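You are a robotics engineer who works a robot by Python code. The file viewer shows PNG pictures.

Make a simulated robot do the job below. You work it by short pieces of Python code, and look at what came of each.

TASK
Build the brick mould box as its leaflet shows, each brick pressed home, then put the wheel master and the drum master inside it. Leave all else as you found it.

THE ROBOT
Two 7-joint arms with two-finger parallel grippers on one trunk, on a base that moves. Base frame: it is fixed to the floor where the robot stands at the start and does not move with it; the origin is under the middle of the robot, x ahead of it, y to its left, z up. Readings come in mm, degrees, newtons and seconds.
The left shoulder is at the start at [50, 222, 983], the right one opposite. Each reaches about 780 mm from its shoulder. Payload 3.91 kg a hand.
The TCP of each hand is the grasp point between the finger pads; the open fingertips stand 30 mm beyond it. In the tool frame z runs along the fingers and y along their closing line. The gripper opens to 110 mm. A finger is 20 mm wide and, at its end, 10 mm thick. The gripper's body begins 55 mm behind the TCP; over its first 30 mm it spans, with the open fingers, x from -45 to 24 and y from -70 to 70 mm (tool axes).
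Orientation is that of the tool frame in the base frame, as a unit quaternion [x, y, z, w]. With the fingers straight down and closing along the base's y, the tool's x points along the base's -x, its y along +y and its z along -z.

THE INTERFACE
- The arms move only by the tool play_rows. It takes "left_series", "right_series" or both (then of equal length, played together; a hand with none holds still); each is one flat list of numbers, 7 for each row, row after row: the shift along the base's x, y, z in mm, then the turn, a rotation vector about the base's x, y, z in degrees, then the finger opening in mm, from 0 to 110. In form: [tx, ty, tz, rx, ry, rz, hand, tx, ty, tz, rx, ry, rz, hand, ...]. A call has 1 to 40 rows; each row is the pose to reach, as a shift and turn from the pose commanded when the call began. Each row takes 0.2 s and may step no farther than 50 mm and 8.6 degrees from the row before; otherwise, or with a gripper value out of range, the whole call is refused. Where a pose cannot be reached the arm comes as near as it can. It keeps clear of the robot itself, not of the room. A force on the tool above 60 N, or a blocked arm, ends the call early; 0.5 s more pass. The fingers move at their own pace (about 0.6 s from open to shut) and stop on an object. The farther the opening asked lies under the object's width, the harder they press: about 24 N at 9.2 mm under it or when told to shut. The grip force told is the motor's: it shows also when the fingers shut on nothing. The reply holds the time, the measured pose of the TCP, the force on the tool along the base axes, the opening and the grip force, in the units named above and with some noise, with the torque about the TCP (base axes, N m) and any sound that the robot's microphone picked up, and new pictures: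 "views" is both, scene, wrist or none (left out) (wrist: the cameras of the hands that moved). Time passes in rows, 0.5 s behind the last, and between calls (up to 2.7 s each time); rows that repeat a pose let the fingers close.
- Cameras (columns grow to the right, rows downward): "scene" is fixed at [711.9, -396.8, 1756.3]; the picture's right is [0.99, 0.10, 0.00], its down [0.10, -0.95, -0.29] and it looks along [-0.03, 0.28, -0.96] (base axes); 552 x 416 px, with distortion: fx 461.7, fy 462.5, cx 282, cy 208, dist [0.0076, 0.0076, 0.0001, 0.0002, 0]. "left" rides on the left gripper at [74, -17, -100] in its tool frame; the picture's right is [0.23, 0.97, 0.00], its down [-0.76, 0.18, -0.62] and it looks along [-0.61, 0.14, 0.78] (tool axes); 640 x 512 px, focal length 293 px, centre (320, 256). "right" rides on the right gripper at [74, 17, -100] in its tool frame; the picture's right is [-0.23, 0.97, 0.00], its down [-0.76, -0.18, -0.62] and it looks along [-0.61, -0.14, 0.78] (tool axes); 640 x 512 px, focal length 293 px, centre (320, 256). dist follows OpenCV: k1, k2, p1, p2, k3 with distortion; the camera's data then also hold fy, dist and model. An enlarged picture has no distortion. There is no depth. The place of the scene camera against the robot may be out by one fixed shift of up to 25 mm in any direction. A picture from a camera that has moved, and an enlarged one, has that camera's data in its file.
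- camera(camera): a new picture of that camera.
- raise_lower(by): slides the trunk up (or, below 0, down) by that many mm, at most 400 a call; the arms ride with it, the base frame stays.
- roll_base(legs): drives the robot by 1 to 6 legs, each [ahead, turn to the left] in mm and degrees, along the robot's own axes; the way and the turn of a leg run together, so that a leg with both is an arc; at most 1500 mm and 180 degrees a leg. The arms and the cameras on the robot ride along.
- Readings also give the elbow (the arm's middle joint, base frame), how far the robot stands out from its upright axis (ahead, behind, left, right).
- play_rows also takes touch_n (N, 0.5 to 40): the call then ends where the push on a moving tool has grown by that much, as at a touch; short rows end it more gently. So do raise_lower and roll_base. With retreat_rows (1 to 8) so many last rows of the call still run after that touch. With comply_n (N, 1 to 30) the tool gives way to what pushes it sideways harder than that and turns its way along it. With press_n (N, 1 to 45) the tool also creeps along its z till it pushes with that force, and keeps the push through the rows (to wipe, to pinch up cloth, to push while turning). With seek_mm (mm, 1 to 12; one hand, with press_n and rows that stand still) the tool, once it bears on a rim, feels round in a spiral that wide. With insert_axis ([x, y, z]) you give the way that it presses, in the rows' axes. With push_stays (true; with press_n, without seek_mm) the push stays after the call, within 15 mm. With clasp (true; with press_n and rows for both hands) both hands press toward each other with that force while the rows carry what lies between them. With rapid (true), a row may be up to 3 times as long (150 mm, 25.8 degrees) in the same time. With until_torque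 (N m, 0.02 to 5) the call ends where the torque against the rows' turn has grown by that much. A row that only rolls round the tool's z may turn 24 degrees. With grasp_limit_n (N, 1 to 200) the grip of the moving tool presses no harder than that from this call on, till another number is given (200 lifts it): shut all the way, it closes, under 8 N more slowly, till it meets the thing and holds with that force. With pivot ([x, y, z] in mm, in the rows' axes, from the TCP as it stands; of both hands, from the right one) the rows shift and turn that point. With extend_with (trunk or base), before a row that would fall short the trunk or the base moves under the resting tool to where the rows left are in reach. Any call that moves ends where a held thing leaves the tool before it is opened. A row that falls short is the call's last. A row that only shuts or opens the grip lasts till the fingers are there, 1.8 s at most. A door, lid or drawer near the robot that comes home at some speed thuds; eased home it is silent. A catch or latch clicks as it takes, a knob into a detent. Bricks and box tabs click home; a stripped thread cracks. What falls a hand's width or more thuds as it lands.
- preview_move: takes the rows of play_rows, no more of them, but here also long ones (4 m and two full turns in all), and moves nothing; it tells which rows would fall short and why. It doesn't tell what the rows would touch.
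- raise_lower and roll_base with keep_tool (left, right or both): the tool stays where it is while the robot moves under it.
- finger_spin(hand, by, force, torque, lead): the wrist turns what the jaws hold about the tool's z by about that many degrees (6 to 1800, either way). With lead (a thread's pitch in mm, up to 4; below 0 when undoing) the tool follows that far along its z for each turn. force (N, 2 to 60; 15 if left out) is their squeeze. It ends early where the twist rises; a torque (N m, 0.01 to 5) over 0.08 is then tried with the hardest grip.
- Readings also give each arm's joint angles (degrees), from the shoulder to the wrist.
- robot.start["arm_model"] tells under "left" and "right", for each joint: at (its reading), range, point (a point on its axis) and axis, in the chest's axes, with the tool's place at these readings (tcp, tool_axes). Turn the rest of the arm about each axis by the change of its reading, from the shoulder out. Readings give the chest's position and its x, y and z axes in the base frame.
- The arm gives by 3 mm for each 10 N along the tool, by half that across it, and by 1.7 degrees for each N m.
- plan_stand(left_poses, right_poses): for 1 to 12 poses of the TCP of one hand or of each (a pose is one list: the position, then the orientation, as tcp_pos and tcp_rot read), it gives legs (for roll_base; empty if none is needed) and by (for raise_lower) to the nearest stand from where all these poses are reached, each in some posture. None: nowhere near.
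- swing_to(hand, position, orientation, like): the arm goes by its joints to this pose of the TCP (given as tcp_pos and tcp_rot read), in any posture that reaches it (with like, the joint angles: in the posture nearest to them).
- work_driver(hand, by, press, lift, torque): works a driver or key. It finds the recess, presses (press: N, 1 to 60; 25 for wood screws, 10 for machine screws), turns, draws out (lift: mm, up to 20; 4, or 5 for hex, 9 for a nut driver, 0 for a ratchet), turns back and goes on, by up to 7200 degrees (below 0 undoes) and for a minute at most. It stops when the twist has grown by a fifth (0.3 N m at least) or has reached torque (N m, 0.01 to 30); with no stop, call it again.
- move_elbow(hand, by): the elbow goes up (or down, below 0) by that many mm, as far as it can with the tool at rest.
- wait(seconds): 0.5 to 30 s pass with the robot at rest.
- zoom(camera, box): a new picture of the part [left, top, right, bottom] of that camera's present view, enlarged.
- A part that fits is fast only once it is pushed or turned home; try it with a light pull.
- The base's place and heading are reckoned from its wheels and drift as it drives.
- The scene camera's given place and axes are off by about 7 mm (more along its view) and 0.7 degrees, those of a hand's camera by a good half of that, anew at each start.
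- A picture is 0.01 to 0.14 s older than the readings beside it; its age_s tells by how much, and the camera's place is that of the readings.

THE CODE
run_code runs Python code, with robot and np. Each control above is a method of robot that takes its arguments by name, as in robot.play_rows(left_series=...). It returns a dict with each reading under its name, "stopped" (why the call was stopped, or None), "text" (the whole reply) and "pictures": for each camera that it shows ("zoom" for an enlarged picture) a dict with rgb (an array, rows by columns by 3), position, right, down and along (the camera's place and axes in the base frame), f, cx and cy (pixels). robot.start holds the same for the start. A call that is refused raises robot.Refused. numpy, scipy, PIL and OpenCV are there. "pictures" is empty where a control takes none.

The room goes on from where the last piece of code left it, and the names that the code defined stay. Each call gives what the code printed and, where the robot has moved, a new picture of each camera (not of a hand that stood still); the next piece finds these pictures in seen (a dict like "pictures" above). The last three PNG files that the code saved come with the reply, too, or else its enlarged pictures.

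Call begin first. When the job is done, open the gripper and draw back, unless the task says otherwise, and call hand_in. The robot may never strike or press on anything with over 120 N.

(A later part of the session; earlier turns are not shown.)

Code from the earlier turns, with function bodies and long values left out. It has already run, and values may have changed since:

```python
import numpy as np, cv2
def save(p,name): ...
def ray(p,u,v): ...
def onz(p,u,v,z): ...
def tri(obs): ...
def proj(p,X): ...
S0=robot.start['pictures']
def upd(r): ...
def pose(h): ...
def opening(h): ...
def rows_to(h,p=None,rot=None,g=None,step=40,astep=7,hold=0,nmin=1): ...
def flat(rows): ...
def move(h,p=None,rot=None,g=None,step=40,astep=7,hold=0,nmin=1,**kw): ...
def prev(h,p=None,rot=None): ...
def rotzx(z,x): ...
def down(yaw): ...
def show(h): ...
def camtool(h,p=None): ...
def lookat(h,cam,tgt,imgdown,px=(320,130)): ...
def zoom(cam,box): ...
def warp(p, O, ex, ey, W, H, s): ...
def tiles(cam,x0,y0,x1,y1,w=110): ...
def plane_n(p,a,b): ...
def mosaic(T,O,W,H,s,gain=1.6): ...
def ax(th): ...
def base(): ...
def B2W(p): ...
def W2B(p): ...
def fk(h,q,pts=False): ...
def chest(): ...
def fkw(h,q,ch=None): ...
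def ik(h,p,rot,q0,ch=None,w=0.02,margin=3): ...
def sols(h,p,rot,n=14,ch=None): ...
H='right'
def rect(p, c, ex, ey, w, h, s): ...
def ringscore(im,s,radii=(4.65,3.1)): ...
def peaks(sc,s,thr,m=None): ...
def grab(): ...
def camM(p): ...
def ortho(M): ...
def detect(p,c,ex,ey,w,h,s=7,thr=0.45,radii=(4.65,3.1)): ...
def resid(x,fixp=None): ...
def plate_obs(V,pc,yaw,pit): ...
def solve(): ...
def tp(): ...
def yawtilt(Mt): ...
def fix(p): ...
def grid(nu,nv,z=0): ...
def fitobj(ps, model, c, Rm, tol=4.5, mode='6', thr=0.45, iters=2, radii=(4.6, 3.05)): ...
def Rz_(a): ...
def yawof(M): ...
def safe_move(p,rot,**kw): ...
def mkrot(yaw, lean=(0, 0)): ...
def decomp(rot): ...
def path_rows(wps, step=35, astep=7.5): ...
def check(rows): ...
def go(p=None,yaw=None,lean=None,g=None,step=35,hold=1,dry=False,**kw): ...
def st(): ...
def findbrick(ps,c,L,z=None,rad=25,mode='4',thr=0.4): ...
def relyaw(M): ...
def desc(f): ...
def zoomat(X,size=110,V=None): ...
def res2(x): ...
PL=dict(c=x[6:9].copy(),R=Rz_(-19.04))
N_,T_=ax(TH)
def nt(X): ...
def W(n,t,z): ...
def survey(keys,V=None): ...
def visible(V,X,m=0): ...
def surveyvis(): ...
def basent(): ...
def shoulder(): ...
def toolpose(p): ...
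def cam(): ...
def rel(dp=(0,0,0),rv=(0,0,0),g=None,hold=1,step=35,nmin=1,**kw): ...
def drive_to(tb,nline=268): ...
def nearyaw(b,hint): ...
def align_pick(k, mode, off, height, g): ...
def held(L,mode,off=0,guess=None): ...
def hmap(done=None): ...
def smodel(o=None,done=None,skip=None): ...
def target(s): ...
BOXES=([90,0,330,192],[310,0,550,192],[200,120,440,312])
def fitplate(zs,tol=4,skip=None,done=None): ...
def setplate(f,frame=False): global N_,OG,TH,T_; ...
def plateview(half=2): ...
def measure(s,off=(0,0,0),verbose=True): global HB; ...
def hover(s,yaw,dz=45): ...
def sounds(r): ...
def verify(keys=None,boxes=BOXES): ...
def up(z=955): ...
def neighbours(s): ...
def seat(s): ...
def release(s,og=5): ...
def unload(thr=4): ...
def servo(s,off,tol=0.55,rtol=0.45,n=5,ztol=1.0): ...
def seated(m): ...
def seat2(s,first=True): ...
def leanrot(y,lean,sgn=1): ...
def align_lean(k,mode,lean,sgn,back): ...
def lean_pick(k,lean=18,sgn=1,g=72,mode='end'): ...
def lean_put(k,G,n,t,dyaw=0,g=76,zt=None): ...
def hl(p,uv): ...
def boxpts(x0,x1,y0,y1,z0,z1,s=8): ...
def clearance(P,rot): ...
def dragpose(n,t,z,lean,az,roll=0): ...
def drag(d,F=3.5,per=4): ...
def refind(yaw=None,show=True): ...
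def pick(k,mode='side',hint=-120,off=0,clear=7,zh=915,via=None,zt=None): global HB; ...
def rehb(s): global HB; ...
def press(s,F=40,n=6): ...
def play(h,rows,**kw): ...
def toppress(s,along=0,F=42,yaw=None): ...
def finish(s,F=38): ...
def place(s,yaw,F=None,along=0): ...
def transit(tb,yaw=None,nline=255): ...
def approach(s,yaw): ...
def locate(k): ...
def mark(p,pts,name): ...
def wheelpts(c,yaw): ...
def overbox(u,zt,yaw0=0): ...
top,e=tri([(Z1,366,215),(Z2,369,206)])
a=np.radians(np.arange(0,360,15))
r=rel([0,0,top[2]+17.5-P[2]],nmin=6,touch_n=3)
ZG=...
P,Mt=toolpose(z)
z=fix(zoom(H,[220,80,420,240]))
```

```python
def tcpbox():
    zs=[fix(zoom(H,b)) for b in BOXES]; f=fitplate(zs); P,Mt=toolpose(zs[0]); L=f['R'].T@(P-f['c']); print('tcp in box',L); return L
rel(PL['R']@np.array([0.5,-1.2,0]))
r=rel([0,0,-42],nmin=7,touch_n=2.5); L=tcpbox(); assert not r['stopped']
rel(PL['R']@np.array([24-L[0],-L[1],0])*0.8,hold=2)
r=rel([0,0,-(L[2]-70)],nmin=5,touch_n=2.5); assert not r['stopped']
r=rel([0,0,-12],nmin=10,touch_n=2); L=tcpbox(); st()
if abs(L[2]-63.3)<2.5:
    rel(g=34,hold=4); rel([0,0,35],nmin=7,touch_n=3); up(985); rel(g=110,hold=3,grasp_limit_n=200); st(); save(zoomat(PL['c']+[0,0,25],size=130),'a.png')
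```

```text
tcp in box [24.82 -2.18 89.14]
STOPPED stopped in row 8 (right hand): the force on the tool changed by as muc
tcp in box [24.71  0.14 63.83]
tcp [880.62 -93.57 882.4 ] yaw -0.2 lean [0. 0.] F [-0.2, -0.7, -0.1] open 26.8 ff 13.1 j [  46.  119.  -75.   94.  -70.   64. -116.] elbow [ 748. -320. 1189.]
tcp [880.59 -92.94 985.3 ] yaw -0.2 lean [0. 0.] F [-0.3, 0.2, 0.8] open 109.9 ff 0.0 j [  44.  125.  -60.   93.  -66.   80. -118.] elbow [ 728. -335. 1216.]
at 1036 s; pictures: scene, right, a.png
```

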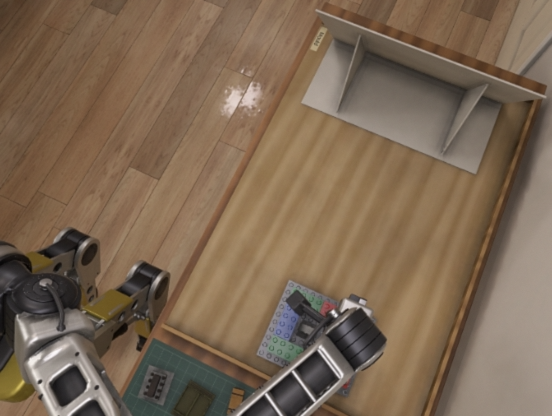

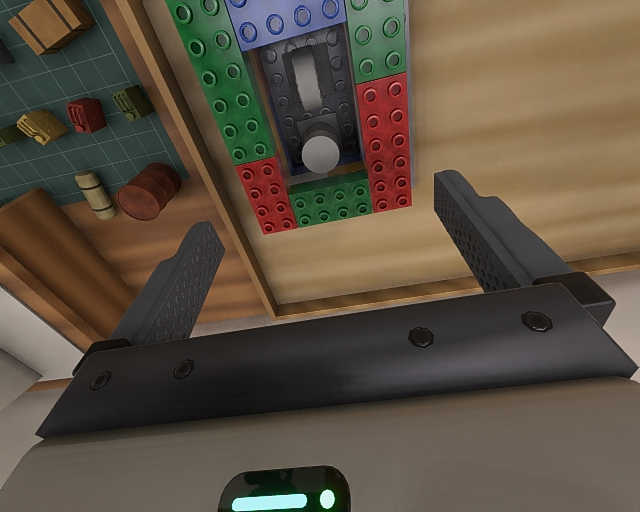

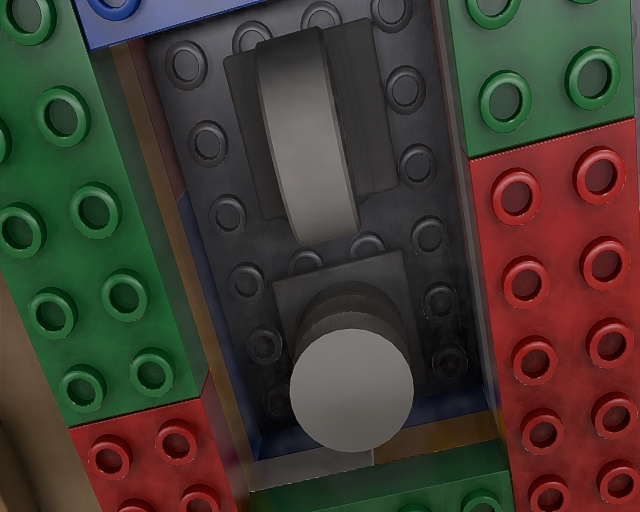

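```python
go(W(960,-93,985),-180,(0,0)); verify(list('NQRPM')); st()
go(W(965,-100,965),-180,(-12,0)); z=zoomat(PL['c']+PL['R']@[75,0,25],size=150); save(np.rot90(z['rgb'],2).copy(),'a.png'); st()
try:
    go(W(900,-130,985),-240,(0,0)); go(W(870,-190,975),-255,(0,10)); st()
    z=zoomat(PL['c']+PL['R']@[0,-55,25],size=190); save(np.rot90(z['rgb'],2).copy(),'b.png'); verify(list('PRQO'))
except RuntimeError as ex: print(ex)
```

```text
plate [854.97 -92.71 817.99] yaw -0.3 n=20 rms 0.07 bad 0
   N err [ 0.07 -0.11  0.15] rot [ 0.08 -0.01  0.05] n 12
   Q err [ 0.02 -0.04  0.1 ] rot [ 0.05  0.06 -0.09] n 8
   R err [-0.05 -0.18 -0.01] rot [0.15 0.1  0.1 ] n 8
   P err [-0.05 -0.05 -0.02] rot [ 0.18  0.03 -0.19] n 10
   M not seen
tcp [959.83 -91.03 986.5 ] yaw -180.1 lean [-0.45 -0.08] F [-0.4, 0.0, 0.4] open 109.9 ff 0.1 j [ 10. 124. -55.  67. -40.  72.  38.] elbow [ 731. -251. 1251.]
tcp [965.56 -99.86 962.7 ] yaw -179.9 lean [-11.62   0.3 ] F [0.4, 0.3, -0.4] open 109.9 ff 0.1 j [  8. 114. -52.  51. -37.  86.  31.] elbow [ 755. -237. 1205.]
tcp [ 869.46 -190.12  975.  ] yaw -255.2 lean [0.41 9.85] F [0.0, 0.2, 0.2] open 109.9 ff 0.1 j [ 31. 147. -82. 103. -33.  52. 104.] elbow [ 654. -350. 1306.]
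plate [856.14 -92.95 819.45] yaw -0.4 n=14 rms 0.03 bad 0
   P err [ 0.03  0.31 -0.13] rot [-0.19  0.09 -0.08] n 11
   R err [-0.03  0.09  0.07] rot [-0.06 -0.04  0.08] n 8
   Q err [ 0.    0.24 -0.17] rot [-0.37 -0.04 -0.1 ] n 8
   O err [ 0.31 -0.23  0.18] rot [-0.48 -0.06 -0.01] n 8
at 1047 s; pictures: scene, right, a.png, b.png
```

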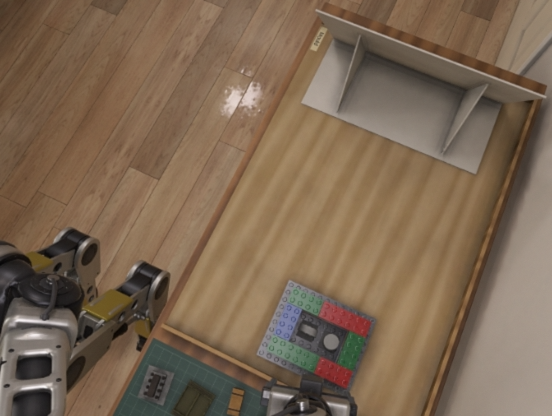

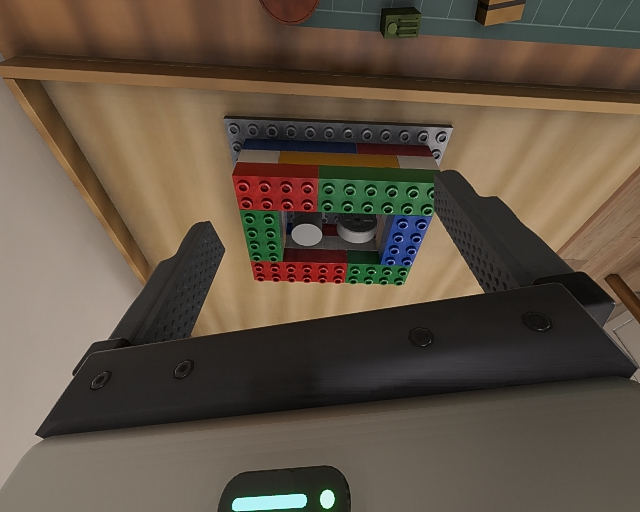

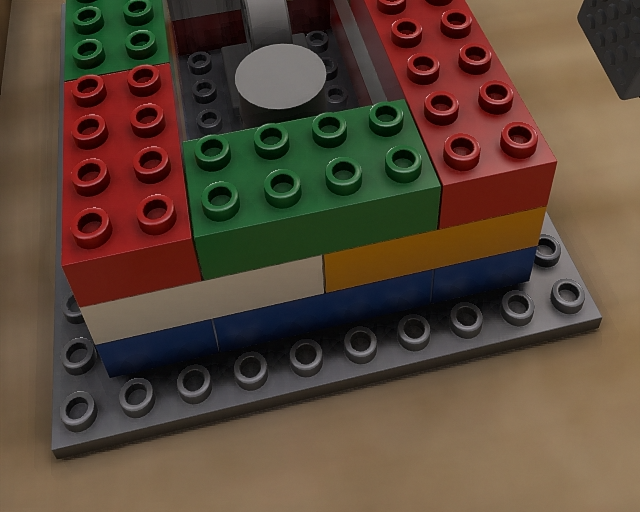

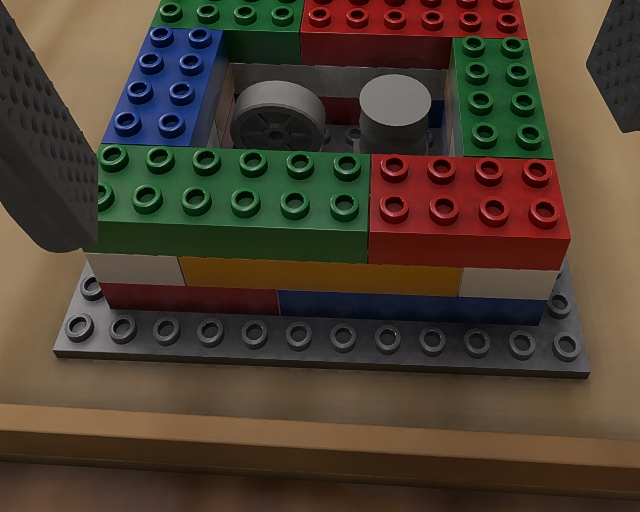

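```python
go(W(850,-100,1010),-180,(0,0)); go(W(700,60,1010),-90,(0,0)); go(W(500,150,1010),-20,(0,0),g=110); st()
upd(robot.wait(seconds=2))
sc=robot.camera(camera='scene')['pictures']['scene']
save(cv2.resize(np.hstack([S0['scene']['rgb'],sc['rgb']]),None,fx=1.6,fy=1.6,interpolation=cv2.INTER_CUBIC),'a.png')
save(zoom('scene',[130,260,410,416]),'b.png')
```

```text
tcp [ 499.01  148.86 1008.8 ] yaw -20.2 lean [ 0.   -0.11] F [0.0, -0.6, 0.3] open 109.9 ff 0.0 j [-40. 138.  42. 103. -57.  75. -30.] elbow [ 666.  -75. 1264.]
at 1057 s; pictures: scene, right, a.png, b.png
```

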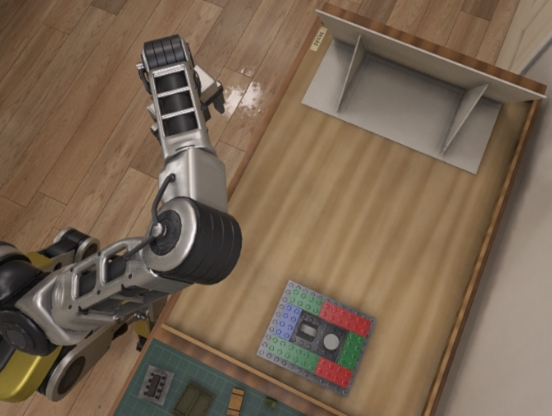

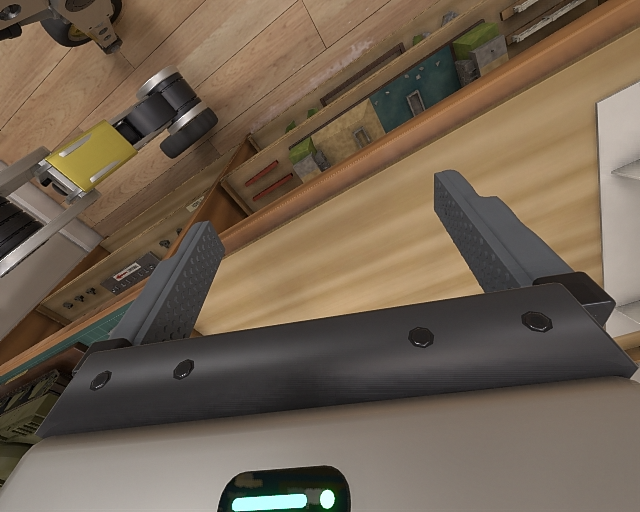

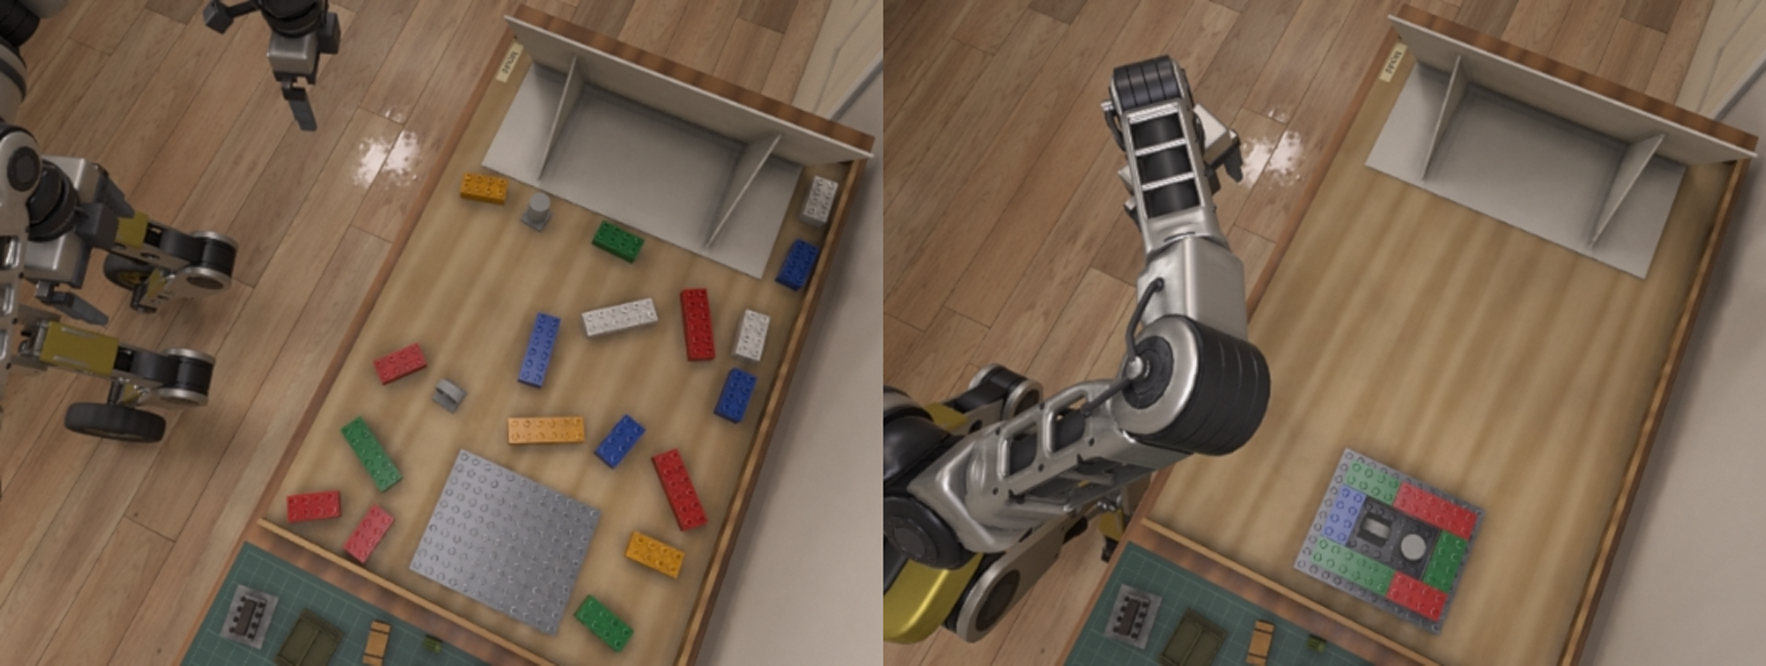

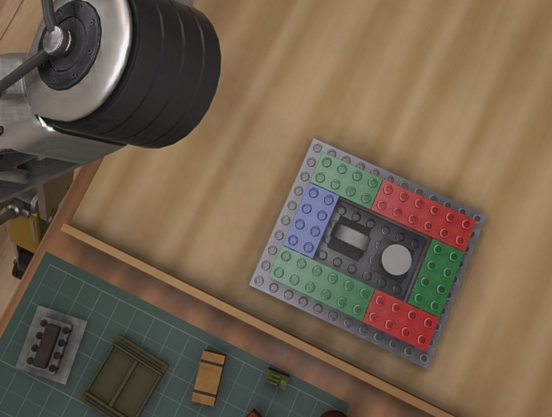

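Request:
hand_in()

```text
Handed in.
```

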